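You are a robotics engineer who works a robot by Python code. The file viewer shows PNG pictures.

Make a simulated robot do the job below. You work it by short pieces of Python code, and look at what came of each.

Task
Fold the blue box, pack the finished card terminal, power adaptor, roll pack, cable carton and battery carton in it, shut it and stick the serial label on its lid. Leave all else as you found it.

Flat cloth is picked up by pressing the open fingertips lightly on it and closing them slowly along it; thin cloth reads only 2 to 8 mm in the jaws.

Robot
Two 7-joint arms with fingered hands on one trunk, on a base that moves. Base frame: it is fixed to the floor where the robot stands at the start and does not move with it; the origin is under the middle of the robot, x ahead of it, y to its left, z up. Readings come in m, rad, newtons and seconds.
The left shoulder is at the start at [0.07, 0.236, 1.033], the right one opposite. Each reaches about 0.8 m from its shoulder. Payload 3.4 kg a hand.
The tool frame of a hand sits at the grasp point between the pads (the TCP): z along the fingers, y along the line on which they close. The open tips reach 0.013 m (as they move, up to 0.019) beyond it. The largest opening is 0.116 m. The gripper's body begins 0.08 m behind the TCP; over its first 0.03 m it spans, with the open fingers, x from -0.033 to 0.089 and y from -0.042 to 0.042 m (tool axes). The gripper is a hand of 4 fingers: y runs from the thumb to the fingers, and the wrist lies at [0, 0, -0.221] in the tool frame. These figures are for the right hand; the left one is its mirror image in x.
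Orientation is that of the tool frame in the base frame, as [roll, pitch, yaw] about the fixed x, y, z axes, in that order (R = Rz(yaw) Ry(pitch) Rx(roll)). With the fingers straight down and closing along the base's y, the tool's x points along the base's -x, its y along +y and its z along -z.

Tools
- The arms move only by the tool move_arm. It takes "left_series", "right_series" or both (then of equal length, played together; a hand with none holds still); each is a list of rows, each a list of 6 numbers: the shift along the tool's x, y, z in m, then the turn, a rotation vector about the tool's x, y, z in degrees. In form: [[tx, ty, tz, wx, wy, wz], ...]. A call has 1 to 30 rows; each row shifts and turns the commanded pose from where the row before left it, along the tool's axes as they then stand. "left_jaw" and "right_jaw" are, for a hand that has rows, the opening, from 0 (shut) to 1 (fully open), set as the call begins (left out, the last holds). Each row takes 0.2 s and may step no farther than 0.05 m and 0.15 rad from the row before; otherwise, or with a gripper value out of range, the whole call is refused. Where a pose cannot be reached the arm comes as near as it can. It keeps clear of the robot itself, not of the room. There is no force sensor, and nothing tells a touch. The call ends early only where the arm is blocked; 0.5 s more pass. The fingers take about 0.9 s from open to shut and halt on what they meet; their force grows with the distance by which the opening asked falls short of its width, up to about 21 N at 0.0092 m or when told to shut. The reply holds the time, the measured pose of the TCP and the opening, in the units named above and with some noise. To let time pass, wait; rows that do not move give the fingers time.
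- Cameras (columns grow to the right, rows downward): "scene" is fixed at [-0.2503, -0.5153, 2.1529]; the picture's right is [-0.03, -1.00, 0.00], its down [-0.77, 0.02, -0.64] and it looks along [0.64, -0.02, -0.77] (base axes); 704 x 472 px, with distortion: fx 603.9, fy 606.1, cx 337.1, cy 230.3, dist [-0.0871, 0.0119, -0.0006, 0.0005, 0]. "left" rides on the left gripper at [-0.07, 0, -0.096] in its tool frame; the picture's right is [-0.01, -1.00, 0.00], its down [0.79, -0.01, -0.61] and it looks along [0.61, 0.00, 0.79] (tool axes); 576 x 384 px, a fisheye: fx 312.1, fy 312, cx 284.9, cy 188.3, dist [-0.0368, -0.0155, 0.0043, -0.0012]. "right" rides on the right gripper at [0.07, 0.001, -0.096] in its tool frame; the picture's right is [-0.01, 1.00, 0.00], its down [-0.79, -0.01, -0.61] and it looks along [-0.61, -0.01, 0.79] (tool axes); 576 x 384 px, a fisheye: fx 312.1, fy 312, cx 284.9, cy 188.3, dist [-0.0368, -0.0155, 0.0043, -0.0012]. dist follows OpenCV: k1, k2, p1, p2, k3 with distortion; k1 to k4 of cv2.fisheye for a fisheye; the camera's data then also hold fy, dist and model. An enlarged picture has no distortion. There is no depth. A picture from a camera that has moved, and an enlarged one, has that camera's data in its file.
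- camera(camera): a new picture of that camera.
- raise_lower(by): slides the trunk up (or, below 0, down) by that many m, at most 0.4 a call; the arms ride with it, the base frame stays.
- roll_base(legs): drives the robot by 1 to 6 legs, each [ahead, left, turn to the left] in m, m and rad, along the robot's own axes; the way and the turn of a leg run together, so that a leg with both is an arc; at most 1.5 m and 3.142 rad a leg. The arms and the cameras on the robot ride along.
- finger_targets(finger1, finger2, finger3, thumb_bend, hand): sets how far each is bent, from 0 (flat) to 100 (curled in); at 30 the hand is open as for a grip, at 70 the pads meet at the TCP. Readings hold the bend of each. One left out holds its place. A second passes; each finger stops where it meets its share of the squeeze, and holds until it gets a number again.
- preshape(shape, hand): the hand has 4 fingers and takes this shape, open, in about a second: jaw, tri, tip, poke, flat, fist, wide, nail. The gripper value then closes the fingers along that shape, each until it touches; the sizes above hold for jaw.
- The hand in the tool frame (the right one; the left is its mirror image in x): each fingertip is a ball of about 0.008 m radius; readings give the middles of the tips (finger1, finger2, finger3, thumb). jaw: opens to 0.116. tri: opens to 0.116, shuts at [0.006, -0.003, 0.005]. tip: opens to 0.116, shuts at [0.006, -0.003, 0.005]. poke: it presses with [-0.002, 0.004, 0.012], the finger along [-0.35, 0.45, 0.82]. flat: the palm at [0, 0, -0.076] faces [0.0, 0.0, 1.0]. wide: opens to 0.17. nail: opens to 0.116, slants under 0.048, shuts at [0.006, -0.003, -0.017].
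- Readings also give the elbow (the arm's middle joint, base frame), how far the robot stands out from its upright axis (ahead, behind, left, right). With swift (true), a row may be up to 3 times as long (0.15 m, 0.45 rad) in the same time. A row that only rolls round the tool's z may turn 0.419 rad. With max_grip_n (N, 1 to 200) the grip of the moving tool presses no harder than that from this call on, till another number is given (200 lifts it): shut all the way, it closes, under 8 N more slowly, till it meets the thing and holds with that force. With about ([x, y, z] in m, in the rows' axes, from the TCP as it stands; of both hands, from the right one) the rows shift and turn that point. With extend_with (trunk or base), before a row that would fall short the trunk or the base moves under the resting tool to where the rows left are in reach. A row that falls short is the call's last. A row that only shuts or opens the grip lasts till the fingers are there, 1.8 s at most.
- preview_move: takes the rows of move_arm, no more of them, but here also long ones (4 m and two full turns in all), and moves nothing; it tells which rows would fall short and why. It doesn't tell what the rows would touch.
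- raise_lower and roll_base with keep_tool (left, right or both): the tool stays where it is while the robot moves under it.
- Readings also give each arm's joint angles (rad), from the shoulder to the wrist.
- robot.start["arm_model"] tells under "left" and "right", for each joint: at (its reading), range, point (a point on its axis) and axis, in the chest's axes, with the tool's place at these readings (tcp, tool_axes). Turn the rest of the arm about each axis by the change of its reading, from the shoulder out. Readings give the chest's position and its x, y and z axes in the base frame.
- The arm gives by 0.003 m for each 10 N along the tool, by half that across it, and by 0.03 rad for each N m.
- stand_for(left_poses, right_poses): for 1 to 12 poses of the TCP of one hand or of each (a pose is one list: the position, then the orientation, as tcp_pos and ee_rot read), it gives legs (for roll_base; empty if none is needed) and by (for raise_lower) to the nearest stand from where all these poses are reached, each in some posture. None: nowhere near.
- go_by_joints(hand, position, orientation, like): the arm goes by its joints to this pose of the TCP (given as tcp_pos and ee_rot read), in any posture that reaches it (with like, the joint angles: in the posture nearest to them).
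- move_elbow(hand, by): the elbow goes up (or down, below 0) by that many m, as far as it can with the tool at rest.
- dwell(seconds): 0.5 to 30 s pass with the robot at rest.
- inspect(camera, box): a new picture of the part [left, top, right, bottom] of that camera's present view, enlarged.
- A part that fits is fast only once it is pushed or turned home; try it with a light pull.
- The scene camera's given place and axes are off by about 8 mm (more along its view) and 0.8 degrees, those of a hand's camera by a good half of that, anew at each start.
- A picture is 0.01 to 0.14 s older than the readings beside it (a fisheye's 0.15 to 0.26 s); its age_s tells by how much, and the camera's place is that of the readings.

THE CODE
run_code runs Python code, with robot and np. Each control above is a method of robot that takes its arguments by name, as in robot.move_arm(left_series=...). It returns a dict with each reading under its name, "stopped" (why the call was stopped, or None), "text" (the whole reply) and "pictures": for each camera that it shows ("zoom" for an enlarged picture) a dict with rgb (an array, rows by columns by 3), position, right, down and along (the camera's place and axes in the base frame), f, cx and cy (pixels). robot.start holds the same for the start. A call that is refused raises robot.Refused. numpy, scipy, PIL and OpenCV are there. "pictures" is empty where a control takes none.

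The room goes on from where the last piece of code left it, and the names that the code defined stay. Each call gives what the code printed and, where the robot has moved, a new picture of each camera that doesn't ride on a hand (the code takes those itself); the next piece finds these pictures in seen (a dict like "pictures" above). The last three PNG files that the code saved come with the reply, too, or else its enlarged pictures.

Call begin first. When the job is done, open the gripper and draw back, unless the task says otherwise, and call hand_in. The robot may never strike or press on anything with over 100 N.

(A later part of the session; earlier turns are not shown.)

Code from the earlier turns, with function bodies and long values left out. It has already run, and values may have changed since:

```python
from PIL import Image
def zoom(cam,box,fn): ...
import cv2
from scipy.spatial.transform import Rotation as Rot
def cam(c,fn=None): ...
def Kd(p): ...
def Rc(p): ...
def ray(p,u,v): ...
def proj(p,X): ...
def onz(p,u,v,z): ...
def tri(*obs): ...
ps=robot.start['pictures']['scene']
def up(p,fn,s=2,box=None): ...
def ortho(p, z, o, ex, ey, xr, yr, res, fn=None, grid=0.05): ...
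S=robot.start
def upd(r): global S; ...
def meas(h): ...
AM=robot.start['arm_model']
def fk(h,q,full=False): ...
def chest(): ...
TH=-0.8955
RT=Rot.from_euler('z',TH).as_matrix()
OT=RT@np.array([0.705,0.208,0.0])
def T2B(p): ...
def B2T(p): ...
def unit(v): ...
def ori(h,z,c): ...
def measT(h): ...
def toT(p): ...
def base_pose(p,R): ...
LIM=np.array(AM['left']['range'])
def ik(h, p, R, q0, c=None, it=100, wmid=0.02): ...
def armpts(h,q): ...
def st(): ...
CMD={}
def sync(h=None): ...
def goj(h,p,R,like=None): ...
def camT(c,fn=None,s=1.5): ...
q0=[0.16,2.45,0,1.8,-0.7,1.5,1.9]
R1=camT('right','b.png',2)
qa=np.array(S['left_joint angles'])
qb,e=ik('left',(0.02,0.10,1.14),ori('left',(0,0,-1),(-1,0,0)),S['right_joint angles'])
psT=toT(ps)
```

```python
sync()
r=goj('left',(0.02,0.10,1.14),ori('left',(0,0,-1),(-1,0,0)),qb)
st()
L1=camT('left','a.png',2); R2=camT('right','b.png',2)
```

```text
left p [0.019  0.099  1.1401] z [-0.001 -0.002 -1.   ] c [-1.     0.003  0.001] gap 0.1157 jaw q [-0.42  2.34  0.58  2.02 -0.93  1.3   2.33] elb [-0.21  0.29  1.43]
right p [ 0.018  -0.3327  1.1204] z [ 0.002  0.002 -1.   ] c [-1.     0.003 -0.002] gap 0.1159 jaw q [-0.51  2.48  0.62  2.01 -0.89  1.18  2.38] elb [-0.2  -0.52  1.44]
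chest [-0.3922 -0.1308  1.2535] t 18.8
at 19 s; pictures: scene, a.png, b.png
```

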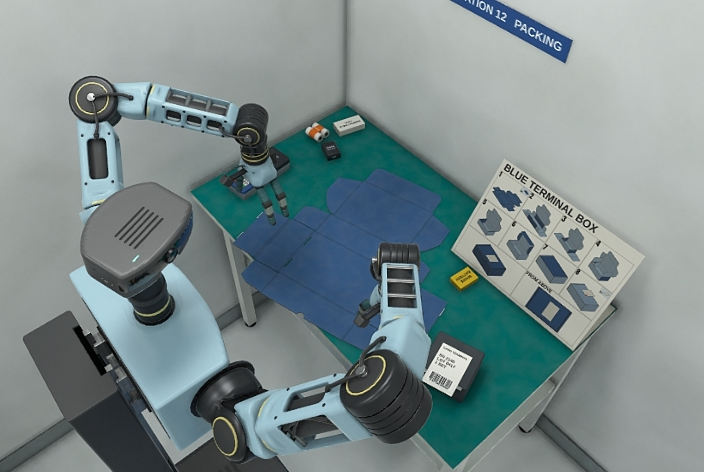

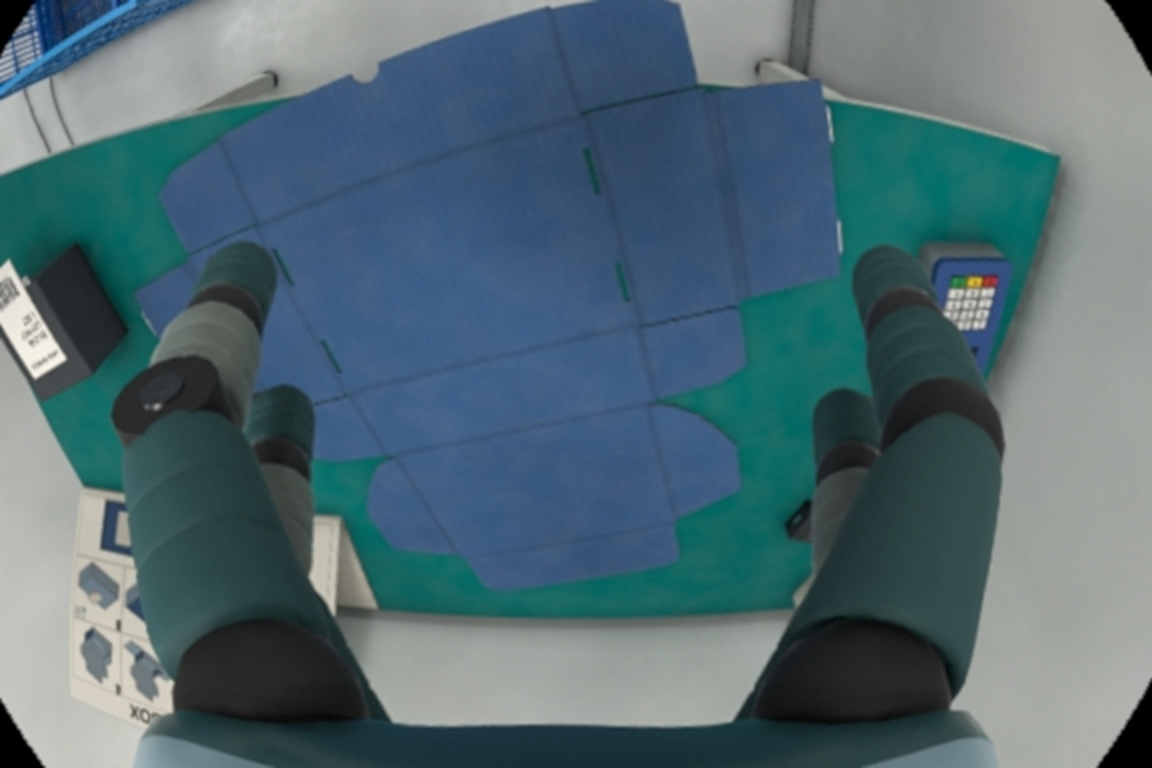

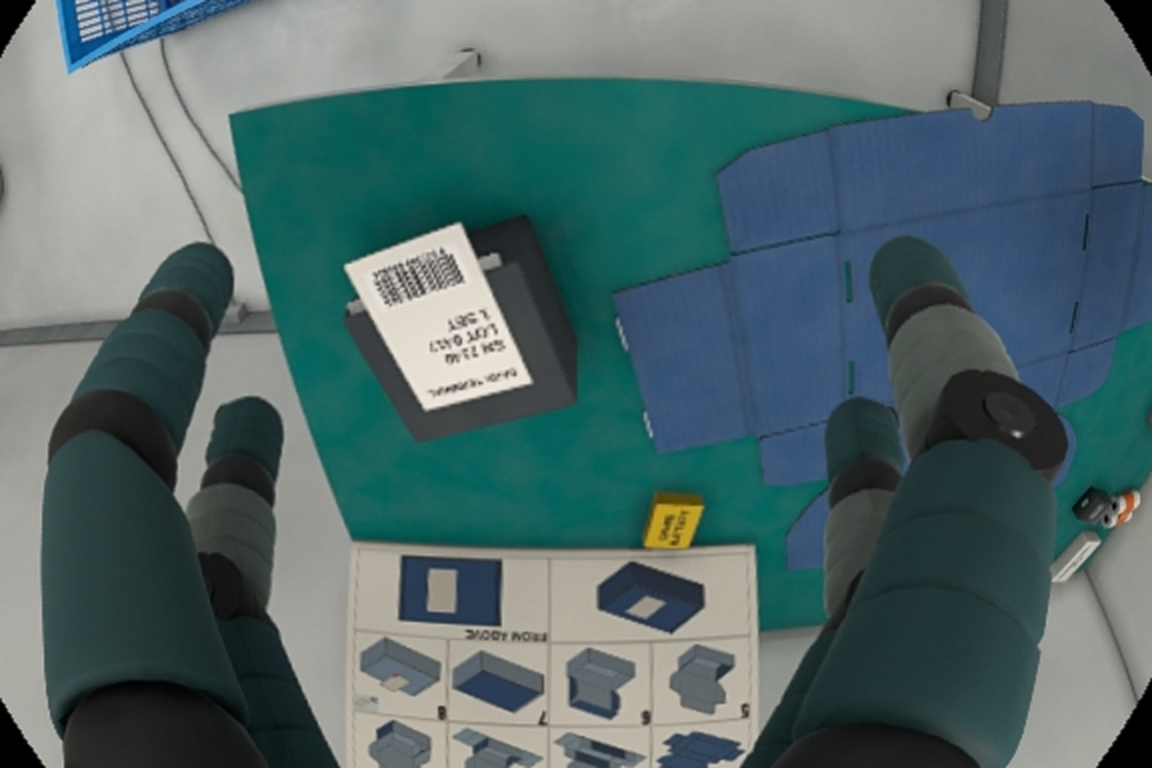

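```python
def h2(u,v,s=2): return ((u+0.5)/s-0.5,(v+0.5)/s-0.5)
print(tri((L1,*h2(283,267)),(R1,*h2(676,273)),(R2,*h2(848,281))))
print(tri((L1,*h2(331,356)),(R1,*h2(698,376)),(R2,*h2(851,377))))
print(tri((L1,*h2(591,171)),(R1,*h2(986,210)),(R2,*h2(1085,231))))
print(tri((L1,*h2(135,293)),(R1,*h2(429,292)),(R2,*h2(613,293))))
print(tri((L1,*h2(160,193)),(R1,*h2(512,168)),(R2,*h2(717,174))))
def top(p,z,xr,yr,res,fn=None,grid=0.05):
    # xr: table X range, yr: table Y range ; picture: up=+X, right=-Y (labels on top are -Y)
    return ortho(p,z,(0,0),(0,-1,0),(1,0,0),(-yr[1],-yr[0]),xr,res,fn,grid)
_=top(L1,0.855,(-0.1,0.62),(-0.4,0.4),0.0007,'a.png')
_=top(R1,0.855,(-0.1,0.62),(-0.5,0.3),0.0007,'b.png')
_=top(psT,0.855,(-0.1,0.65),(-0.6,0.55),0.001,'c.png')
```

```text
(array([ 0.1546, -0.1262,  0.8297]), [0.0008, 0.0005, 0.0007])
(array([ 0.2425, -0.1015,  0.832 ]), [0.0033, 0.0014, 0.0019])
(array([0.0818, 0.1133, 0.8405]), [0.0003, 0.0009, 0.0007])
(array([ 0.1731, -0.3045,  0.8207]), [0.0007, 0.0007, 0.0008])
(array([ 0.0793, -0.237 ,  0.8227]), [0.0006, 0.0013, 0.001])
at 19 s; pictures: a.png, b.png, c.png
```

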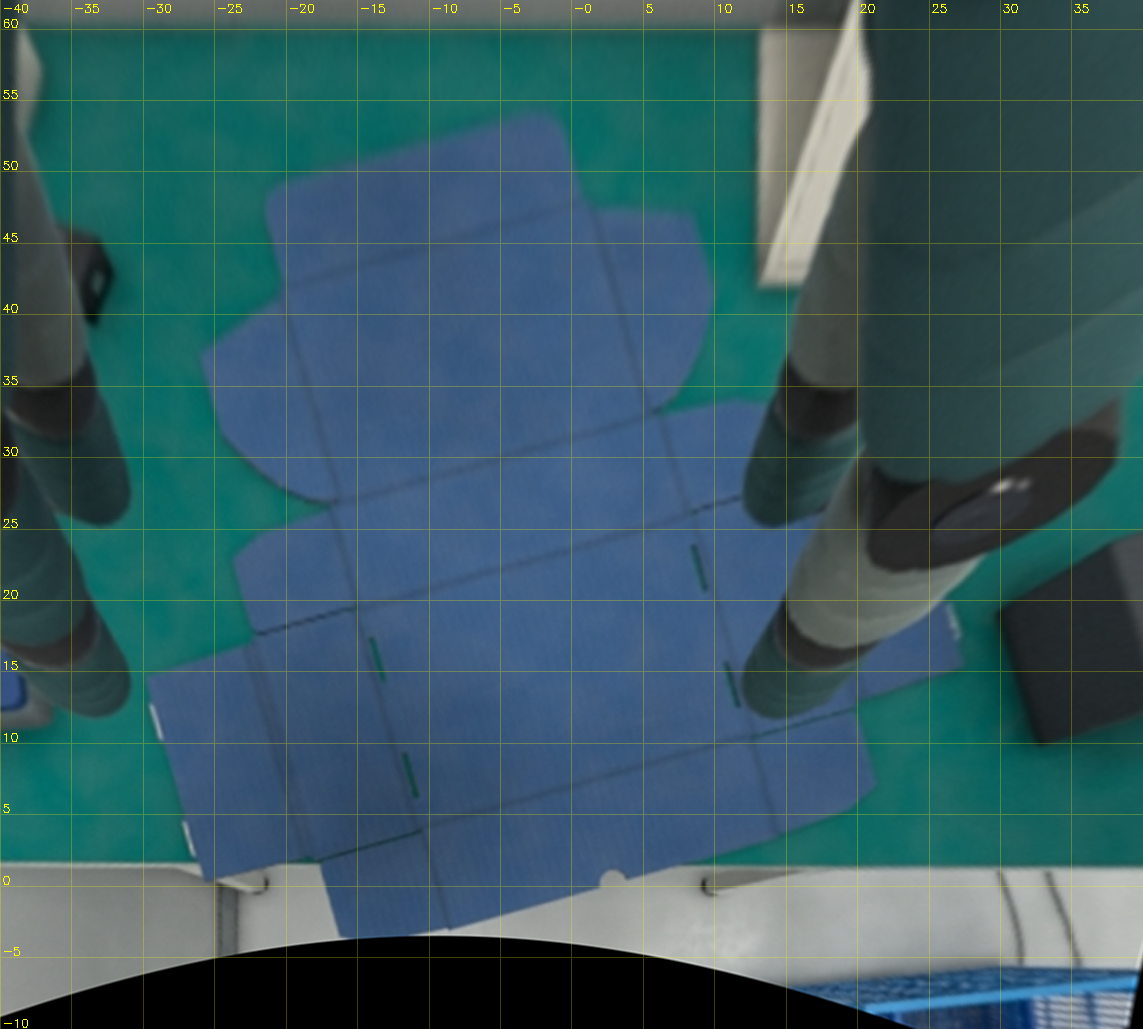

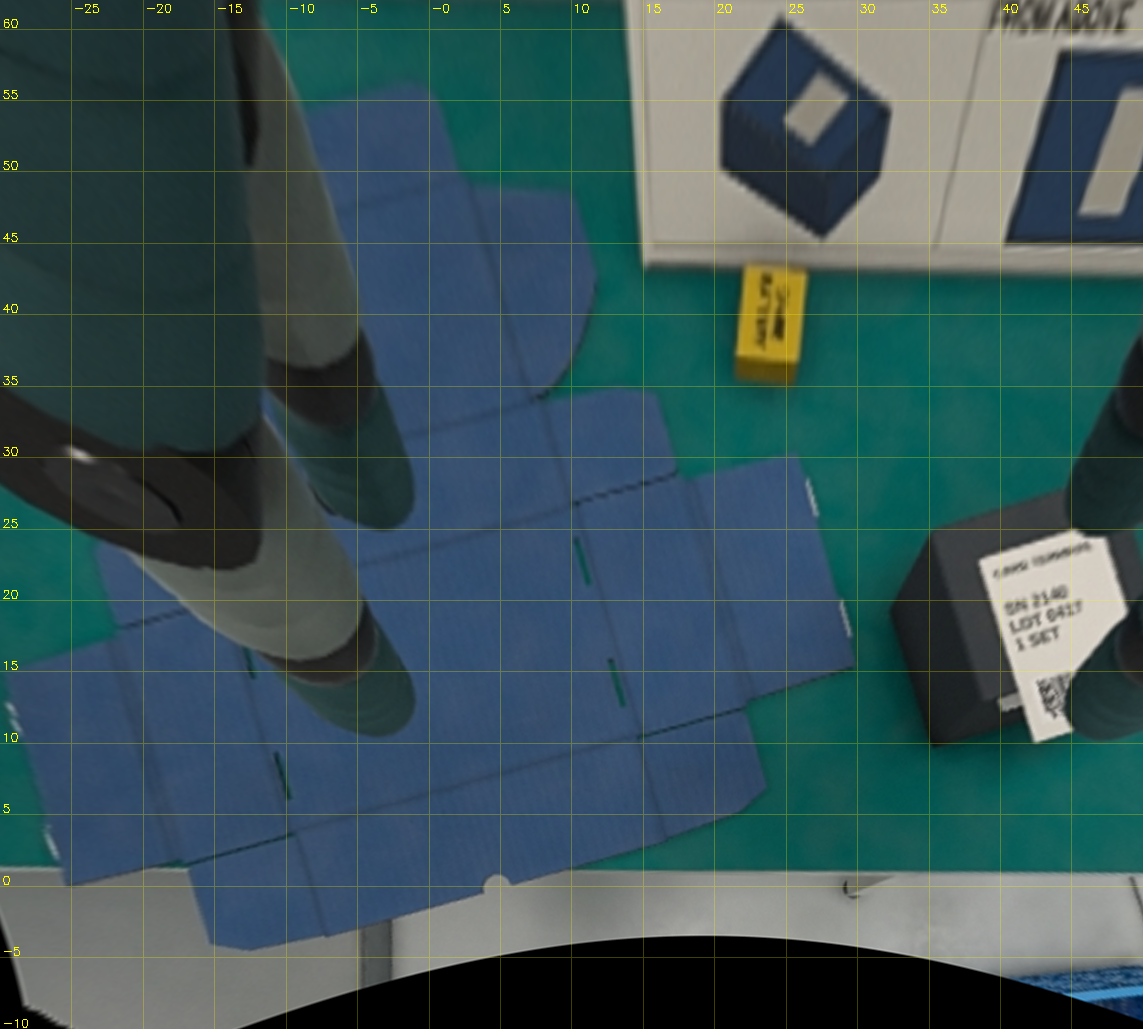

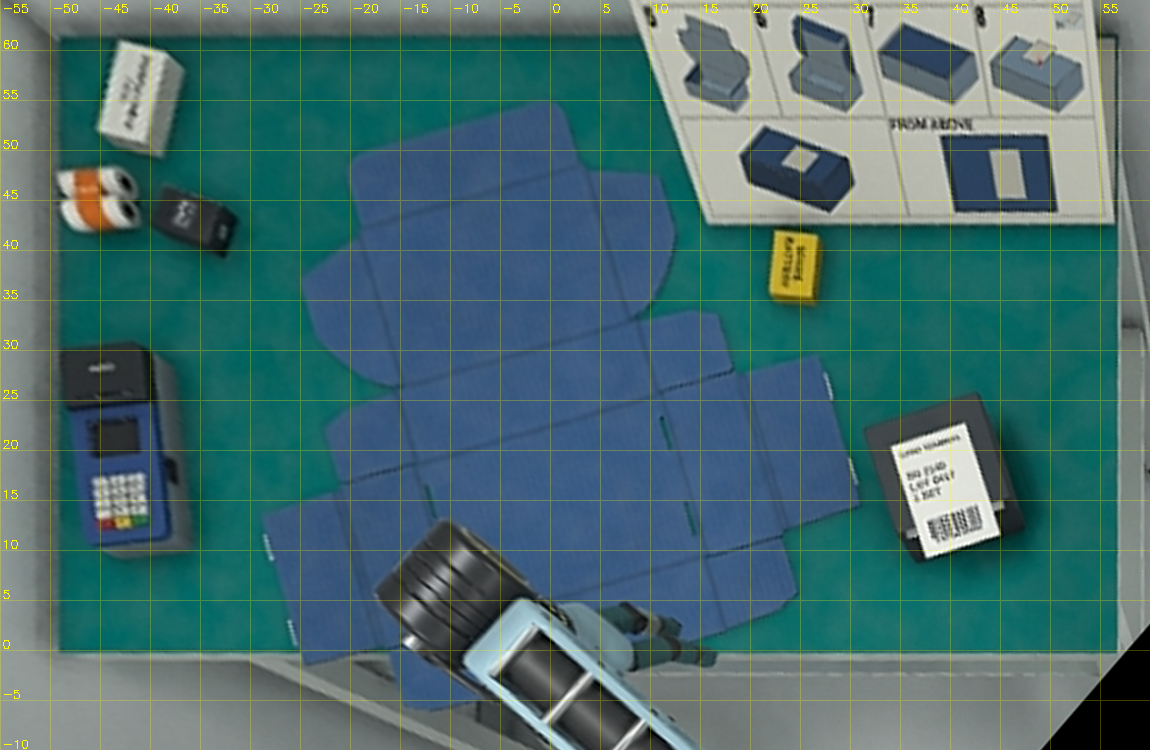

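```python
def slerp(Ra,Rb,s): return Rot.from_rotvec(s*Rot.from_matrix(Rb@Ra.T).as_rotvec()).as_matrix()@Ra
def ang(Ra,Rb): return np.linalg.norm(Rot.from_matrix(Rb@Ra.T).as_rotvec())
def row(a,b):
    return [float(x) for x in np.r_[a[1].T@(b[0]-a[0]), np.degrees(Rot.from_matrix(a[1].T@b[1]).as_rotvec())]]
def dense(W,v,w):
    hs=list(W); n=max(len(W[h]) for h in hs); cur={h:CMD[h] for h in hs}; out={h:[] for h in hs}
    for i in range(n):
        tg={}
        for h in hs:
            x=W[h][min(i,len(W[h])-1)]
            tg[h]=(np.array(x[0],float), cur[h][1] if x[1] is None else x[1])
        k=max(1,max(int(np.ceil(max(np.linalg.norm(tg[h][0]-cur[h][0])/v,ang(cur[h][1],tg[h][1])/w)-1e-6)) for h in hs))
        for h in hs:
            for j in range(1,k+1):
                s=j/k; out[h].append((cur[h][0]+(tg[h][0]-cur[h][0])*s, slerp(cur[h][1],tg[h][1],s)))
            cur[h]=tg[h]
    return out
def norm_w(x):
    if x is None: return None
    if isinstance(x,tuple) and len(x)==2: return [x]
    return list(x)
def mv(L=None,R=None,v=0.03,w=0.12,lj=None,rj=None,grip=None,hold=0,preview=False,**kw):
    W={h:norm_w(x) for h,x in(('left',L),('right',R)) if x is not None}
    for h,j in(('left',lj),('right',rj)):
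        if j is not None and h not in W: W[h]=[CMD[h]]
    D=dense(W,v,w)
    for h in D: D[h]+= [D[h][-1]]*hold
    n=len(next(iter(D.values())))
    if preview:
        a={}
        for h in D:
            seq=[CMD[h]]+D[h]; idx=np.unique(np.round(np.linspace(0,n,min(n,30)+1)).astype(int))
            a[h+'_series']=[row(seq[i],seq[j]) for i,j in zip(idx[:-1],idx[1:])]
        r=robot.preview_move(**a); print(r['text']); return r
    for i0 in range(0,n,30):
        a=dict(kw)
        for h in D:
            seq=[CMD[h]]+D[h][i0:i0+30]
            a[h+'_series']=[row(x,y) for x,y in zip(seq[:-1],seq[1:])]
        if i0==0:
            if lj is not None: a['left_jaw']=float(lj)
            if rj is not None: a['right_jaw']=float(rj)
            if grip is not None: a['max_grip_n']=grip
        r=upd(robot.move_arm(**a))
        for h in D: CMD[h]=D[h][min(i0+29,n-1)]
        if r.get('stopped'):
            print(r['text'][:400])
            for h in D: sync(h)
            raise RuntimeError('stopped: '+str(r['stopped']))
    return r
def err():
    for h in('left','right'):
        p,R=measT(h); print(h,'err mm',((p-CMD[h][0])*1000).round(1),'deg',np.degrees(Rot.from_matrix(R@CMD[h][1].T).as_rotvec()).round(2))
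def Rz(d): return Rot.from_euler('z',d,degrees=True).as_matrix()
def Ry(d): return Rot.from_euler('y',d,degrees=True).as_matrix()
def Rx(d): return Rot.from_euler('x',d,degrees=True).as_matrix()
DL=ori('left',(0,0,-1),(-1,0,0)); DR=ori('right',(0,0,-1),(-1,0,0))
VIEWS=[]
def grab(h):
    robot.dwell(seconds=0.5)
    r=robot.camera(camera=h); p=toT(r['pictures'][h]); VIEWS.append((h,p)); return p
mv(L=((0.02,0.03,1.02),DL)); grab('left'); err()
mv(L=((0.13,0.0,1.05),Rz(-25)@Ry(15)@DL)); grab('left'); err()
mv(L=((0.03,0.10,1.0),Rz(-50)@DL)); grab('left'); err()
mv(L=((0.07,-0.04,1.10),Rz(15)@Ry(20)@DL)); grab('left'); err()
mv(L=((0.0,0.22,1.12),DL)); st()
ims=[v[1]['rgb'] for v in VIEWS]
Image.fromarray(np.vstack([np.hstack(ims[:2]),np.hstack(ims[2:4])])).save('a.png')
```

```text
left err mm [ 0.4 -0.4  0.3] deg [ 0.03  0.06 -0.2 ]
right err mm [-0.6  0.2  0.7] deg [0. 0. 0.]
left err mm [-56.9  15.2 -15.5] deg [-1.84 -7.79 13.01]
right err mm [-1.   0.3  1.1] deg [0. 0. 0.]
left err mm [-69.4  -7.8 -32.9] deg [-1.93 -7.75 13.18]
right err mm [ 0.5  0.5 -1. ] deg [ 0.    0.11 -0.  ]
left err mm [-55.    2.  -20.3] deg [-1.81 -7.7  13.04]
right err mm [-0.1  1.2  0.1] deg [0. 0. 0.]
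left p [-0.0814  0.1485  1.0775] z [ 0.064 -0.048 -0.997] c [-0.958 -0.282 -0.048] gap 0.1157 jaw q [-0.3   1.45  0.54  2.51 -1.47  1.73  2.78] elb [-0.3   0.38  1.23]
right p [ 0.0188 -0.332   1.1194] z [ 0.     0.002 -1.   ] c [-1.     0.003  0.   ] gap 0.1159 jaw q [-0.51  2.48  0.62  2.01 -0.88  1.18  2.37] elb [-0.2  -0.52  1.44]
chest [-0.393  -0.1308  1.2509] t 30.0
at 30 s; pictures: scene, a.png
```

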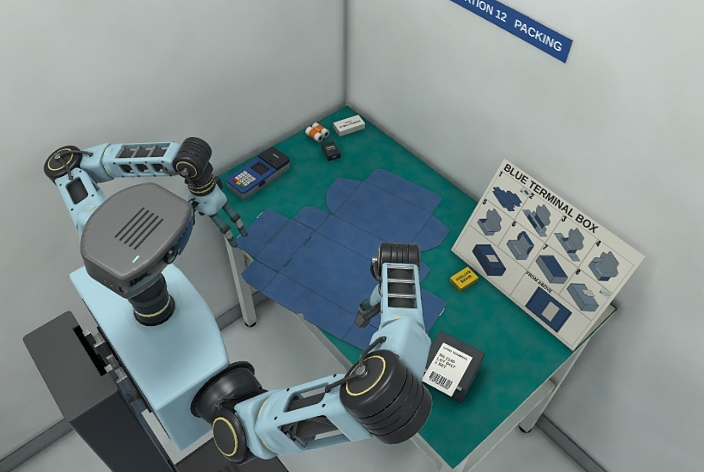

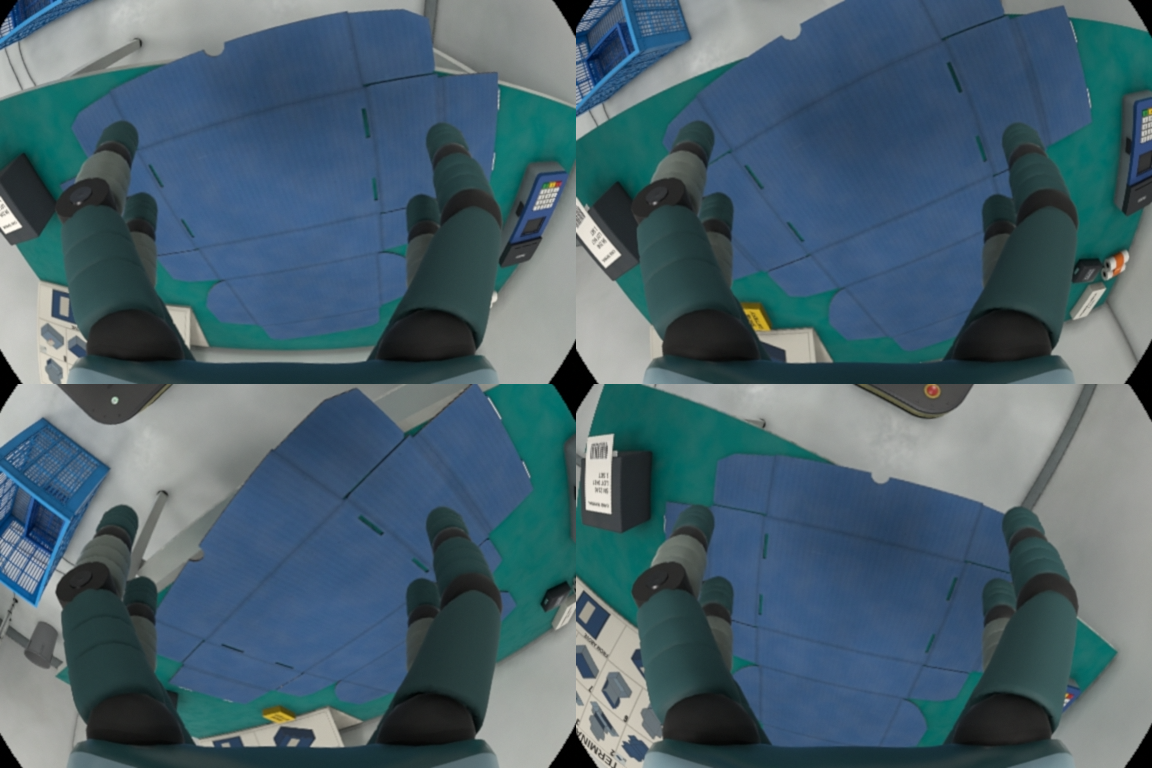

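```python
sync()
r=mv(L=((0.02,0.1,1.1),Rz(-50)@DL),preview=True); print({k:v for k,v in r.items() if k not in('text',)})
r=mv(L=((0.02,0.1,1.1),Rz(0)@DL),preview=True); print({k:v for k,v in r.items() if k not in('text',)})
r=mv(L=((0.02,0.1,1.1),Rz(0)@DL)); print(r['text']); print([k for k in r]); err()
```

```text
every row is in reach
left fingertips at the last pose, as now bent (base frame): [[0.632, -0.341, 1.094], [0.625, -0.378, 1.094], [0.754, -0.404, 1.094], [0.762, -0.367, 1.094]]
{'stopped': None, 'every row is in reach': '', 'left fingertips at the last pose, as now bent (base frame)': [[0.632, -0.341, 1.094], [0.625, -0.378, 1.094], [0.754, -0.404, 1.094], [0.762, -0.367, 1.094]], 'pictures': {}}
every row is in reach
left fingertips at the last pose, as now bent (base frame): [[0.63, -0.399, 1.094], [0.653, -0.429, 1.094], [0.757, -0.346, 1.094], [0.733, -0.317, 1.095]]
{'stopped': None, 'every row is in reach': '', 'left fingertips at the last pose, as now bent (base frame)': [[0.63, -0.399, 1.094], [0.653, -0.429, 1.094], [0.757, -0.346, 1.094], [0.733, -0.317, 1.095]], 'pictures': {}}
clock: 31.4
left_tcp_pos: [0.6959, -0.3715, 1.1014]
left_ee_rot: [-3.135, 0.008, -0.9]
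left_finger_gap: 0.1157
left_shape: jaw
left_bend: [30.0, 30.0, 30.0, 30.0]
left_fingertips: [[-0.0188, 0.0653, 0.0051], [0.019, 0.066, 0.0045], [0.0185, -0.0657, 0.005], [-0.0186, -0.0658, 0.0054]]
left_joint angles: [-0.632, 2.218, 0.717, 2.059, -1.124, 1.33, 2.426]
left_elbow: [0.7239, -0.0761, 1.3847]
right_tcp_pos: [0.3556, -0.6421, 1.1198]
right_ee_rot: [3.14, 0.002, 2.243]
right_finger_gap: 0.1159
right_shape: jaw
right_bend: [30.0, 30.0, 30.0, 30.0]
right_fingertips: [[0.0193, 0.0656, 0.0052], [-0.0187, 0.0658, 0.0049], [-0.0192, -0.0661, 0.0052], [0.0194, -0.0658, 0.0055]]
right_joint angles: [-0.51, 2.484, 0.618, 2.014, -0.888, 1.182, 2.377]
right_elbow: [0.0678, -0.5928, 1.4392]
left joints allow a turn about the tool's z of: [5.411, -0.698]
trunk travel left (down, up): [-0.759, 0.181]
robot x, y, heading: [0.2525, -0.1935, -0.913]
stands out: [0.467, 0.263, 0.52, 0.465]
chest position: [0.2557, -0.1942, 1.2525]
chest axes: [[0.6122, -0.7907, -0.0025], [0.7907, 0.6122, -0.0001], [0.0016, -0.0019, 1.0]]
['stopped', 'text', 'clock', 'left_tcp_pos', 'left_ee_rot', 'left_finger_gap', 'left_shape', 'left_bend', 'left_fingertips', 'left_joint angles', 'left_elbow', 'right_tcp_pos', 'right_ee_rot', 'right_finger_gap', 'right_shape', 'right_bend', 'right_fingertips', 'right_joint angles', 'right_elbow', "left joints allow a turn about the tool's z of", 'trunk travel left (down, up)', 'robot x, y, heading', 'stands out', 'chest position', 'chest axes', 'pictures']
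left err mm [-0.   2.9  1.4] deg [ 0.38  0.46 -0.26]
right err mm [-0.3  0.1  0.4] deg [-0.   -0.11  0.  ]
at 31 s; pictures: scene
```

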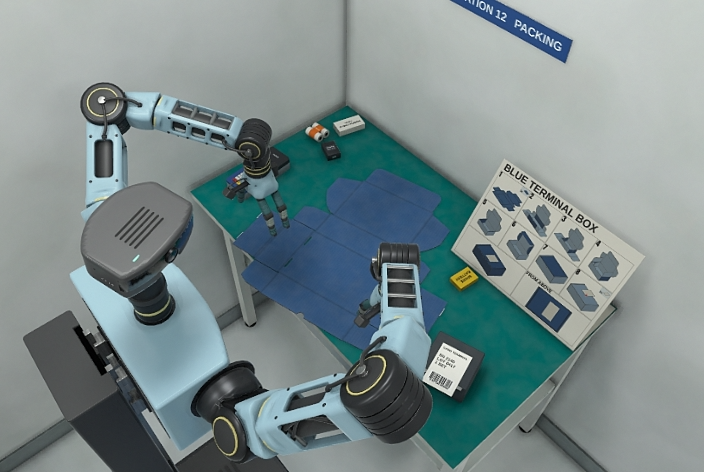

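```python
def resync(hs=('left','right'),n=4):
    A={h:[] for h in hs}
    for i in range(n):
        upd(robot.dwell(seconds=0.5))
        for h in hs: A[h].append(measT(h))
    for h in hs: CMD[h]=(np.mean([a[0] for a in A[h]],0), Rot.from_matrix([a[1] for a in A[h]]).mean().as_matrix())
def pv(D,show=False):
    n=len(next(iter(D.values()))); a={}
    for h in D:
        seq=[CMD[h]]+D[h]; idx=np.unique(np.round(np.linspace(0,n,min(n,30)+1)).astype(int))
        a[h+'_series']=[row(seq[i],seq[j]) for i,j in zip(idx[:-1],idx[1:])]
    r=robot.preview_move(**a); ok='every row is in reach' in r['text']
    if show or not ok: print(r['text'][:900] if not ok else 'in reach')
    return ok
def mv(L=None,R=None,v=0.03,w=0.12,lj=None,rj=None,grip=None,hold=0,preview=False,tol=0.02,check=True,**kw):
    W={h:norm_w(x) for h,x in(('left',L),('right',R)) if x is not None}
    for h,j in(('left',lj),('right',rj)):
        if j is not None and h not in W: W[h]=[CMD[h]]
    D=dense(W,v,w)
    for h in D: D[h]+= [D[h][-1]]*hold
    n=len(next(iter(D.values())))
    if preview: return pv(D,True)
    if check and not pv(D): raise RuntimeError('not in reach, nothing moved')
    for i0 in range(0,n,30):
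        a=dict(kw)
        for h in D:
            seq=[CMD[h]]+D[h][i0:i0+30]
            a[h+'_series']=[row(x,y) for x,y in zip(seq[:-1],seq[1:])]
        if i0==0:
            if lj is not None: a['left_jaw']=float(lj)
            if rj is not None: a['right_jaw']=float(rj)
            if grip is not None: a['max_grip_n']=grip
        r=upd(robot.move_arm(**a))
        for h in D: CMD[h]=D[h][min(i0+29,n-1)]
        t0=r['text'].split('clock:')[0].strip()
        if t0: print('NOTE:',t0[:500])
        bad=[h for h in D if np.linalg.norm(measT(h)[0]-CMD[h][0])>tol or ang(measT(h)[1],CMD[h][1])>0.1]
        if r.get('stopped') or bad or 'short' in r['text']:
            err(); print([l for l in r['text'].split('\n') if 'short' in l or 'block' in l])
            for h in D: sync(h)
            raise RuntimeError('stopped: '+str(r['stopped'])+str(bad))
    e=B2T(S['left_elbow'])
    if e[1]>0.43: print('WARN left elbow',e)
    return r
resync()
mv(L=((0.0,0.2,1.12),DL))
mv(R=((0.02,-0.08,1.02),DR)); grab('right'); err()
mv(R=((0.13,-0.03,1.05),Rz(25)@Ry(15)@DR)); grab('right'); err()
mv(R=((0.05,-0.16,1.02),Rz(50)@DR)); grab('right'); err()
mv(R=((0.07,-0.02,1.10),Rz(-10)@Ry(20)@DR)); grab('right'); err()
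mv(R=((0.0,-0.33,1.12),DR)); st()
ims=[v[1]['rgb'] for v in VIEWS[4:]]
Image.fromarray(np.vstack([np.hstack(ims[:2]),np.hstack(ims[2:4])])).save('a.png')
```

```text
right hand would fall short: row 5, 6, 7, 8, 9, 10 (row 5: joint 1, 2 at its end (1 is at the shoulder); short by 0.019 m and 0.0 rad; another posture of the arm reaches the last pose; with extend_with the robot looks for a place from which the rows are in reach)
right fingertips at the last pose, as now bent (base frame): [[0.592, -0.429, 1.015], [0.615, -0.459, 1.015], [0.512, -0.541, 1.015], [0.489, -0.512, 1.015]]
Traceback (most recent call last):
  File "code15", line 48, in <module>
    mv(R=((0.02,-0.08,1.02),DR)); grab('right'); err()
    ~~^^^^^^^^^^^^^^^^^^^^^^^^^^
  File "code15", line 24, in mv
    if check and not pv(D): raise RuntimeError('not in reach, nothing moved')
                            ^^^^^^^^^^^^^^^^^^^^^^^^^^^^^^^^^^^^^^^^^^^^^^^^^
RuntimeError: not in reach, nothing moved
at 35 s; pictures: scene
```

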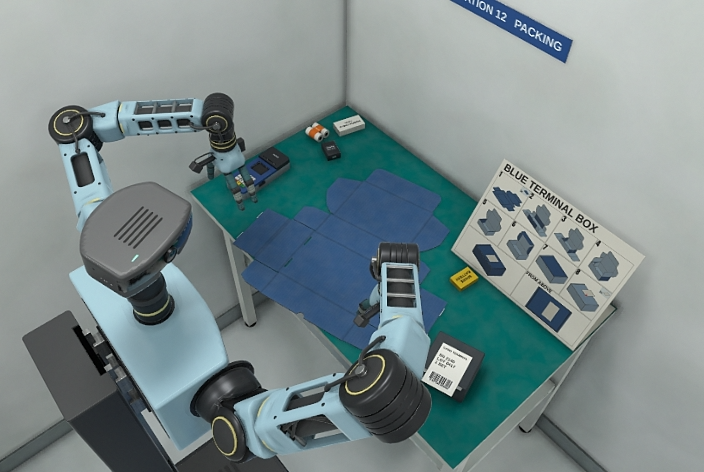

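```python
rng=np.random.default_rng(0)
def sols(h,p,R,c=None,n=40):
    out=[]
    for i in range(n):
        q0=LIM[:,0]+rng.random(7)*(LIM[:,1]-LIM[:,0])
        q,e=ik(h,p,R,q0,c,it=120)
        if e<1e-3:
            m=np.minimum(q-LIM[:,0],LIM[:,1]-q).min()
            if not any(np.abs(q-o[1]).max()<0.5 for o in out): out.append((m,q))
    return sorted(out,key=lambda x:-x[0])
def chestat(X,Y,Z,yaw=0): return T2B((X,Y,Z)), RT@Rz(yaw)
def elb(h,q,c):
    P,R,pts,axs=fk(h,q,True); return B2T(c[0]+c[1]@pts[3])
for Z in (1.15,1.28,1.40):
  c=chestat(-0.33,0,Z)
  for p,R in (((0.12,0.0,0.86),DR),((0.15,-0.15,0.88),Rz(90)@DR),((0.3,-0.1,0.86),Ry(-30)@DR)):
    print(Z,p)
    for m,q in sols('right',p,R,c,25)[:4]: print('   ',round(m,2),q.round(2),elb('right',q,c).round(2))
```

```text
1.15 (0.12, 0.0, 0.86)
    0.01 [ 2.18 -0.17 -2.55  1.55 -0.57  0.76  2.49] [-0.03 -0.17  1.28]
    0.01 [ 0.82  0.07 -0.88  1.55  0.71 -2.   -0.57] [-0.05 -0.23  0.98]
    0.01 [ 0.81  0.06 -0.88  1.55 -2.44  2.    2.57] [-0.05 -0.23  0.98]
1.15 (0.15, -0.15, 0.88)
    0.55 [ 1.52  0.7  -1.66  1.7  -1.62  1.46  1.01] [-0.04 -0.39  1.14]
    0.33 [ 1.21  0.68 -1.27  1.71  1.3  -1.68 -2.17] [-0.04 -0.38  1.08]
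    0.08 [ 0.89  0.53 -0.85  1.7  -2.13  1.92  0.86] [-0.06 -0.35  1.01]
1.15 (0.3, -0.1, 0.86)
    0.75 [ 1.19  0.43 -1.34  1.38  0.8  -1.26 -0.59] [-0.02 -0.32  1.06]
    0.32 [ 0.64 -0.08 -0.34  1.38 -0.03 -1.52 -1.22] [-0.08 -0.2   0.95]
    0.3 [ 1.81  0.29 -2.26  1.38  1.38 -0.78 -0.3 ] [ 0.   -0.29  1.2 ]
    0.22 [ 0.91  0.31 -0.91  1.38 -2.64  1.42  2.34] [-0.04 -0.3   1.  ]
1.28 (0.12, 0.0, 0.86)
    0.53 [ 1.42  0.13 -2.03  1.33  1.53 -1.07 -0.33] [ 0.01 -0.24  1.23]
    0.39 [ 0.75  0.12 -1.1   1.33 -2.43  1.62  2.55] [-0.06 -0.24  1.09]
    0.27 [ 0.54 -0.03 -0.78  1.33  0.35 -1.74 -0.8 ] [-0.1  -0.21  1.06]
    0.23 [ 1.18  0.2  -1.7   1.33 -1.9   1.29  2.77] [-0.01 -0.26  1.17]
1.28 (0.15, -0.15, 0.88)
    0.55 [ 0.96  0.6  -1.29  1.53 -2.06  1.46  0.88] [-0.06 -0.37  1.15]
    0.5 [ 0.89  0.58 -1.2   1.53  1.02 -1.51 -2.29] [-0.07 -0.36  1.14]
    0.32 [ 1.64  0.47 -2.25  1.53 -1.46  0.93  0.99] [-0.01 -0.34  1.28]
    0.31 [ 1.65  0.47 -2.26  1.53  1.69 -0.92 -2.15] [-0.01 -0.34  1.28]
1.28 (0.3, -0.1, 0.86)
    0.56 [ 1.34  0.26 -2.    1.09  1.01 -0.77 -0.33] [-0.   -0.28  1.21]
    0.28 [ 1.22  0.3  -1.78  1.09 -2.27  0.85  2.72] [-0.01 -0.29  1.18]
    0.17 [ 0.51 -0.23 -0.12  1.09 -0.26 -1.12 -1.33] [-0.11 -0.17  1.06]
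    0.05 [ 0.74  0.19 -0.9   1.09 -2.81  1.1   2.3 ] [-0.06 -0.27  1.09]
1.4 (0.12, 0.0, 0.86)
    0.39 [ 0.99 -0.01 -1.83  0.84  1.25 -1.03 -0.55] [-0.04 -0.2   1.25]
    0.38 [ 1.01 -0.02 -1.86  0.84 -1.86  1.02  2.59] [-0.04 -0.2   1.25]
    0.33 [ 0.67 -0.04 -1.13  0.84 -2.53  1.27  2.4 ] [-0.08 -0.2   1.2 ]
    0.02 [ 1.28 -0.21 -2.54  0.84 -1.11  0.72  2.56] [-0.02 -0.16  1.3 ]
1.4 (0.15, -0.15, 0.88)
    0.81 [ 0.91  0.44 -1.51  1.15 -2.05  1.13  0.8 ] [-0.06 -0.32  1.24]
    0.7 [ 1.01  0.44 -1.69  1.15  1.22 -1.05 -2.3 ] [-0.04 -0.32  1.26]
    0.47 [ 0.59  0.33 -0.94  1.15  0.68 -1.35 -2.53] [-0.1  -0.3   1.19]
    0.44 [ 0.62  0.35 -0.99  1.15 -2.42  1.33  0.63] [-0.09 -0.31  1.19]
1.4 (0.3, -0.1, 0.86)
at 35 s; pictures: none, as the robot has not moved
```

```python
QN=np.array([1.2,0.5,-1.5,1.5,1.2,-1.3,-0.5])
def jpath(h,qb,n=9):
    qa=np.array(S[h+'_joint angles']); cc,C=chest()
    for s in np.linspace(0,1,n):
        q=qa+(qb-qa)*s; a=armpts(h,q); print('  elb',a[3].round(2),'wr',a[5].round(2),'tcp',B2T(cc+C@fk(h,q)[0]).round(2))
for h,p,R in(('right',(0.05,-0.33,1.12),DR),('left',(0.05,0.07,1.12),DL)):
    q,e=ik(h,p,R,[1.5,0.5,-1.5,1.5,1.4,-1.5,-0.3]); print(h,q,e); jpath(h,q)
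    if h=='right': qr=q
    else: ql=q
```

```text
right [ 1.6608  0.8805 -1.4043  1.8625  1.6973 -1.7775 -0.5871] 2.3691916669861234e-05
  elb [-0.2  -0.52  1.44] wr [ 0.02 -0.33  1.34] tcp [ 0.02 -0.33  1.12]
  elb [-0.26 -0.57  1.43] wr [ 0.01 -0.43  1.38] tcp [ 0.07 -0.32  1.2 ]
  elb [-0.31 -0.6   1.39] wr [-0.02 -0.51  1.38] tcp [ 0.14 -0.37  1.3 ]
  elb [-0.33 -0.63  1.34] wr [-0.03 -0.56  1.36] tcp [ 0.17 -0.48  1.37]
  elb [-0.32 -0.64  1.28] wr [-0.03 -0.57  1.33] tcp [ 0.19 -0.57  1.34]
  elb [-0.29 -0.64  1.24] wr [-0.   -0.55  1.31] tcp [ 0.21 -0.57  1.26]
  elb [-0.24 -0.62  1.23] wr [ 0.03 -0.49  1.3 ] tcp [ 0.2  -0.49  1.17]
  elb [-0.18 -0.6   1.24] wr [ 0.05 -0.41  1.32] tcp [ 0.14 -0.38  1.12]
  elb [-0.14 -0.56  1.28] wr [ 0.05 -0.33  1.34] tcp [ 0.05 -0.33  1.12]
left [ 1.6618  0.9223 -1.4     1.8953  1.7017 -1.785  -0.5629] 2.3711414607755114e-05
  elb [-0.26  0.36  1.33] wr [-0.    0.2   1.34] tcp [-0.    0.2   1.12]
  elb [-0.28  0.37  1.3 ] wr [-0.01  0.24  1.33] tcp [0.03 0.11 1.16]
  elb [-0.29  0.38  1.27] wr [-0.01  0.27  1.32] tcp [0.09 0.08 1.26]
  elb [-0.28  0.38  1.24] wr [-0.01  0.27  1.31] tcp [0.15 0.12 1.34]
  elb [-0.26  0.37  1.22] wr [0.01 0.25 1.3 ] tcp [0.21 0.17 1.35]
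  elb [-0.23  0.36  1.21] wr [0.03 0.22 1.3 ] tcp [0.24 0.18 1.29]
  elb [-0.19  0.35  1.21] wr [0.04 0.17 1.31] tcp [0.23 0.13 1.2 ]
  elb [-0.16  0.33  1.24] wr [0.05 0.12 1.32] tcp [0.16 0.08 1.13]
  elb [-0.13  0.31  1.27] wr [0.05 0.07 1.34] tcp [0.05 0.07 1.12]
at 35 s; pictures: none, as the robot has not moved
```

```python
r=goj('right',(0.05,-0.33,1.12),DR,qr)
r=goj('left',(0.05,0.07,1.12),DL,ql)
st(); err()
mv(L=((0.03,0.2,1.08),DL),preview=True)
for tg in (((0.04,-0.1,1.02),DR),((0.13,-0.05,1.05),Rz(25)@Ry(15)@DR)): mv(R=tg,preview=True)
```

```text
left p [0.0499 0.0695 1.1195] z [ 0.    -0.003 -1.   ] c [-1. -0.  0.] gap 0.1158 jaw q [ 1.49  0.93 -1.25  1.93  1.61 -1.82 -0.56] elb [-0.13  0.3   1.27]
right p [ 0.0503 -0.3318  1.1193] z [ 0.001  0.005 -1.   ] c [-1.    -0.003 -0.001] gap 0.116 jaw q [ 1.49  0.87 -1.25  1.89  1.6  -1.82 -0.57] elb [-0.13 -0.56  1.26]
chest [-0.3914 -0.1308  1.2728] t 43.7
left err mm [-0.1 -0.5 -0.5] deg [-0.15 -0.    0.03]
right err mm [ 0.3 -1.8 -0.7] deg [ 0.26 -0.06  0.17]
in reach
in reach
right hand would fall short: row 9, 10 (row 9: joint 2 at its end (1 is at the shoulder); short by 0.007 m and 0.017 rad; no clear posture reaches the last pose from here; it does with the base 0.1 m ahead and 0.0 to the left; it does with the tool turned by [0.157, -0.489, -0.105] rad about the base axes; with extend_with the robot looks for a place from which the rows are in reach)
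right fingertips at the last pose, as now bent (base frame): [[0.657, -0.485, 1.05], [0.69, -0.501, 1.04], [0.631, -0.62, 1.04], [0.598, -0.603, 1.05]]
at 44 s; pictures: scene
```

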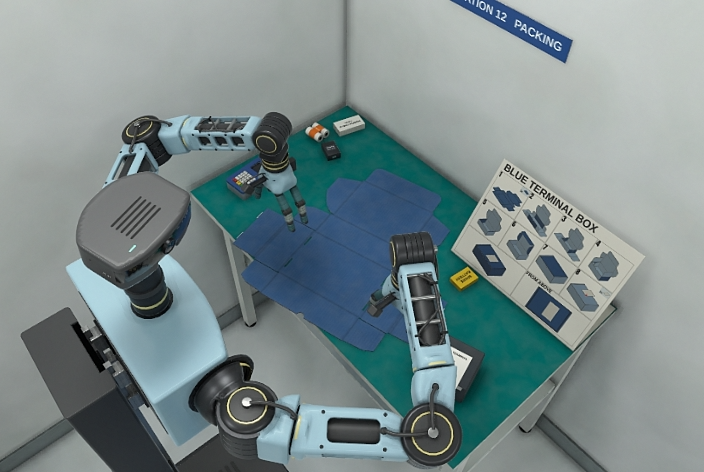

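```python
r=upd(robot.roll_base(legs=[[0.06,0.08,0.016]])); resync(); st(); print(S['robot x, y, heading'])
mv(L=((0.05,0.2,1.1),DL))
mv(R=((0.03,-0.06,1.02),DR)); grab('right'); err()
mv(R=((0.11,-0.08,1.05),Rz(25)@Ry(10)@DR)); grab('right'); err()
mv(R=((0.07,-0.16,1.02),Rz(55)@DR)); grab('right'); err()
mv(R=((0.05,-0.02,1.06),Rz(-25)@Ry(5)@DR)); grab('right'); err()
mv(R=((0.05,-0.28,1.1),DR)); st()
ims=[v[1]['rgb'] for v in VIEWS[4:]]
Image.fromarray(np.vstack([np.hstack(ims[:2]),np.hstack(ims[2:4])])).save('a.png')
```

```text
left p [0.1107 0.1554 1.1198] z [-0.001 -0.003 -1.   ] c [-1.    -0.011  0.001] gap 0.1158 jaw q [ 1.49  0.93 -1.25  1.93  1.61 -1.82 -0.56] elb [-0.08  0.38  1.27]
right p [ 0.1153 -0.2472  1.1199] z [-0.004 -0.001 -1.   ] c [-1.    -0.015  0.004] gap 0.116 jaw q [ 1.49  0.87 -1.26  1.89  1.6  -1.83 -0.57] elb [-0.07 -0.48  1.27]
chest [-0.3277 -0.0511  1.2731] t 47.8
[0.3553, -0.1916, -0.893]
WARN left elbow [-0.141   0.4315  1.2585]
WARN left elbow [-0.1407  0.4328  1.2565]
left err mm [ 1.1  1.1 -1.3] deg [-0.09 -0.    0.26]
right err mm [1.9 1.5 0. ] deg [-0.21 -0.06  0.11]
WARN left elbow [-0.1385  0.4327  1.2503]
left err mm [ 1.   1.1 -1.2] deg [-0.09 -0.    0.26]
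right err mm [1.2 4.4 1.8] deg [ 0.33  0.31 -0.22]
left err mm [ 1.2  0.6 -1.3] deg [-0.09 -0.    0.26]
right err mm [0.3 3.2 0.6] deg [ 0.27 -0.01 -0.16]
left err mm [ 1.2  1.2 -1.3] deg [-0.21 -0.    0.26]
right err mm [ 1.6  4.6 -1.4] deg [-0.14 -0.08 -0.04]
left p [0.051  0.2011 1.0992] z [ 0.    -0.002 -1.   ] c [-1.    -0.004  0.   ] gap 0.1158 jaw q [ 1.4   1.2  -1.16  2.19  1.67 -1.81 -0.58] elb [-0.14  0.43  1.25]
right p [ 0.0497 -0.2789  1.1046] z [ 0.002  0.004 -1.   ] c [-1.    -0.002 -0.002] gap 0.116 jaw q [ 1.46  1.12 -1.2   2.18  1.68 -1.81 -0.51] elb [-0.12 -0.52  1.25]
chest [-0.3297 -0.0509  1.2565] t 61.6
at 62 s; pictures: scene, a.png
```

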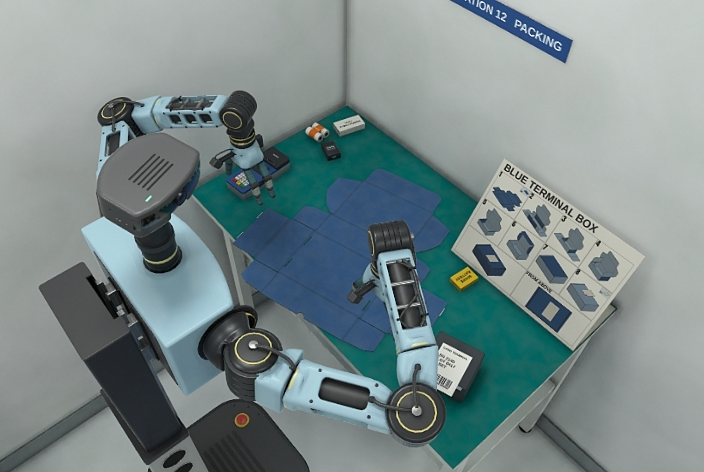

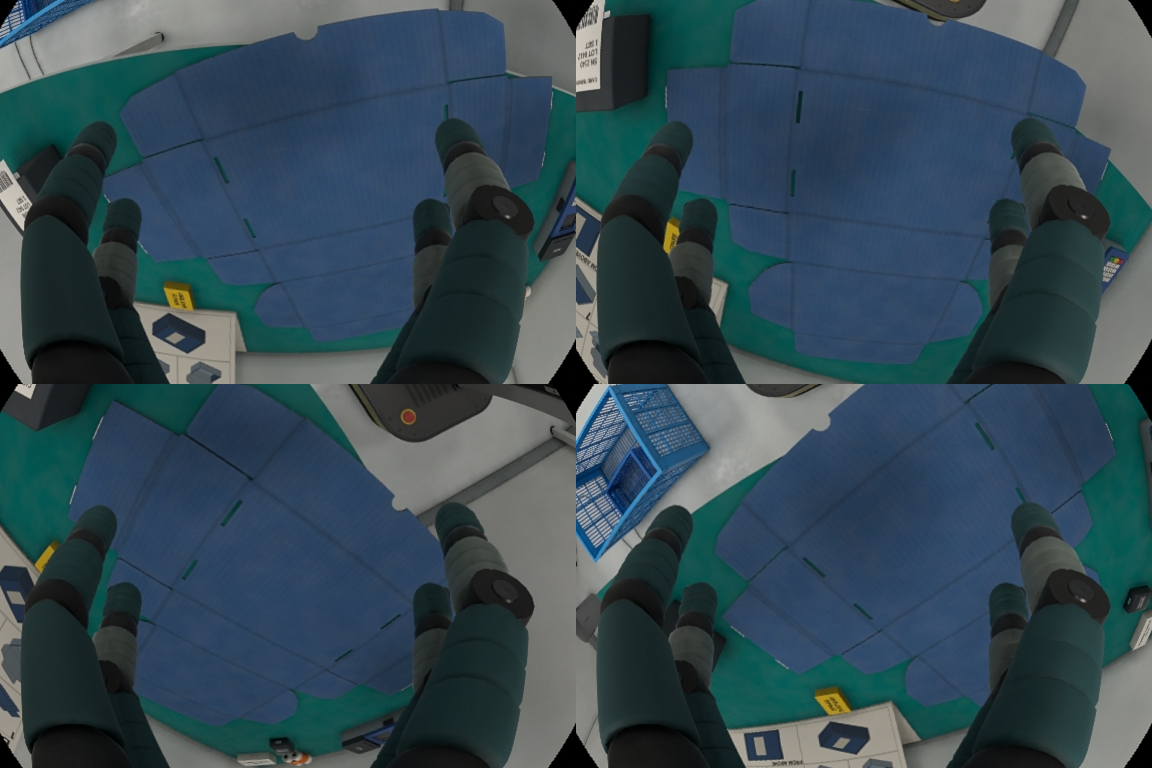

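```python
from scipy.optimize import least_squares
ALL=VIEWS+[('left',L1),('right',R1),('right',R2),('scene',psT)]
Z0=0.83
ref=top(L1,Z0,(-0.1,0.62),(-0.4,0.4),0.0007,'a.png')
def patch(p,c,z,half,res=0.0007):
    n=int(round(half/res)); g=np.arange(-n,n+1)*res
    A,B=np.meshgrid(g,g,indexing='ij')
    P=np.c_[c[0]+A.ravel(),c[1]+B.ravel(),np.full(A.size,z)]
    uv=proj(p,P).astype(np.float32).reshape(2*n+1,2*n+1,2)
    H,W=p['rgb'].shape[:2]
    ok=(uv[...,0]>2).all()&(uv[...,0]<W-2).all()&(uv[...,1]>2).all()&(uv[...,1]<H-2).all()
    im=cv2.remap(np.ascontiguousarray(p['rgb']),uv[...,0],uv[...,1],cv2.INTER_CUBIC).astype(np.float32)
    return im[...,2]-0.5*im[...,1]+0.7*im[...,0],ok
seeds=[(L1,h2(*x)) for x in((283,267),(331,356),(591,171),(622,282),(365,72),(160,193),(838,273),(742,303),(745,366),(676,520),(738,488),(678,560),(455,553),(495,588),(392,546),(386,457),(680,5))]+[(R1,h2(*x)) for x in((429,292),(503,452),(622,487),(537,256),(606,438),(668,573))]
OBS=[];P0=[]
for k,(p,uv) in enumerate(seeds):
    c=onz(p,*uv,Z0); P0.append(c); T,ok=patch(p,c,Z0,0.02)
    got=[]
    for i,(h,q) in enumerate(ALL):
        I,ok2=patch(q,c,Z0,0.042)
        m=cv2.matchTemplate(I,T,cv2.TM_CCOEFF_NORMED); _,mx,_,(bx,ax)=cv2.minMaxLoc(m)
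        if mx>0.86 and 0<ax<m.shape[0]-1 and 0<bx<m.shape[1]-1:
            n=(m.shape[0]-1)/2; X=c+np.array([(ax-n)*0.0007,(bx-n)*0.0007,0]); uv2=proj(q,X)[0]
            if 12<uv2[0]<q['rgb'].shape[1]-12 and 8<uv2[1]<q['rgb'].shape[0]-8:
                OBS.append((k,i,uv2)); got.append(i)
    print(k,c.round(3),got)
def corr(p,d):
    q=dict(p); R=Rc(p); R2=R@Rot.from_rotvec(d[:3]).as_matrix()
    q['position']=np.array(p['position'])+R@d[3:6]; q['right'],q['down'],q['along']=R2.T
    return q
CI={'left':0,'right':1,'scene':2}
def resid(x):
    z=x[18]; P=np.c_[x[19:19+2*len(P0)].reshape(-1,2),np.full(len(P0),z)]; dv=x[19+2*len(P0):].reshape(-1,6)
    cs=[corr(q,x[6*CI[h]:6*CI[h]+6]+dv[i]) for i,(h,q) in enumerate(ALL)]
    r=[(proj(cs[i],P[k])[0]-uv)/0.7 for k,i,uv in OBS]
    pr=np.r_[x[:12]/np.tile([.006]*3+[.003]*3,2),x[12:18]/np.array([.01]*3+[.008]*3),(dv/np.array([.0015]*3+[.0007]*3)).ravel()]
    return np.r_[np.concatenate(r),pr]
x0=np.r_[np.zeros(18),Z0,np.array(P0)[:,:2].ravel(),np.zeros(6*len(ALL))]
sol=least_squares(resid,x0,loss='soft_l1',x_scale=0.01); x=sol.x
print(x[:18].reshape(3,6),x[18]); rr=resid(x)[:2*len(OBS)]*0.7; print(np.median(abs(rr)),np.percentile(abs(rr),95))
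cov=np.linalg.inv(sol.jac.T@sol.jac); print(np.sqrt(np.diag(cov))[:19])
```

```text
0 [ 0.154 -0.126  0.83 ] [8]
1 [ 0.24  -0.101  0.83 ] [0, 1, 2, 3, 4, 5, 6, 7, 8, 9, 10, 11]
2 [0.086 0.113 0.83 ] [0, 1, 2, 3, 6, 7, 8, 9, 10]
3 [0.172 0.138 0.83 ] [0, 1, 3, 6, 8, 10, 11]
4 [ 0.008 -0.037  0.83 ] [0, 1, 3, 4, 6, 7, 8, 9]
5 [ 0.077 -0.23   0.83 ] [0, 1, 2, 3, 4, 5, 7, 8, 9, 10, 11]
6 [0.157 0.309 0.83 ] [1, 2, 4, 6, 7, 8, 9, 11]
7 [0.188 0.233 0.83 ] [2, 3, 6, 7, 8, 9, 10, 11]
8 [0.249 0.246 0.83 ] [2, 3, 6, 7, 8, 11]
9 [0.446 0.211 0.83 ] [0, 5, 6, 8, 11]
10 [0.399 0.268 0.83 ] [2, 3, 5, 6, 8, 11]
11 [0.518 0.223 0.83 ] [0, 6, 8, 11]
12 [ 0.506 -0.025  0.83 ] [0, 1, 4, 5, 7, 8, 9, 11]
13 [0.575 0.014 0.83 ] [0, 1, 3, 4, 5, 8, 11]
14 [ 0.499 -0.096  0.83 ] [0, 1, 2, 4, 5, 7, 8, 9, 10, 11]
15 [ 0.357 -0.073  0.83 ] [0, 1, 2, 3, 4, 5, 6, 7, 8, 9, 11]
16 [-0.033  0.167  0.83 ] []
17 [ 0.168 -0.303  0.83 ] [2, 3, 4, 5, 6, 7, 8, 9, 10, 11]
18 [ 0.327 -0.261  0.83 ] [2, 4, 5, 7, 9, 10, 11]
19 [ 0.373 -0.156  0.83 ] [0, 1, 2, 3, 4, 5, 7, 8, 9, 10, 11]
20 [ 0.141 -0.224  0.83 ] [2, 4, 5, 6, 7, 8, 9, 10, 11]
21 [ 0.311 -0.172  0.83 ] [1, 2, 4, 5, 6, 7, 9, 10, 11]
22 [ 0.516 -0.098  0.83 ] [0, 1, 4, 5, 6, 7, 8, 9, 10]
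[[ 0.0023  0.0038  0.0012  0.0005 -0.0011 -0.004 ]
 [ 0.0067 -0.0073 -0.0067  0.0058 -0.0014  0.0098]
 [ 0.0035  0.002   0.002   0.0034 -0.0006 -0.0127]] 0.8250631103573882
0.14017172242378706 0.7677027245517274
Traceback (most recent call last):
  File "code20", line 42, in <module>
    cov=np.linalg.inv(sol.jac.T@sol.jac); print(np.sqrt(np.diag(cov))[:19])
numpy.linalg.LinAlgError: Singular matrix
at 62 s; pictures: a.png
```

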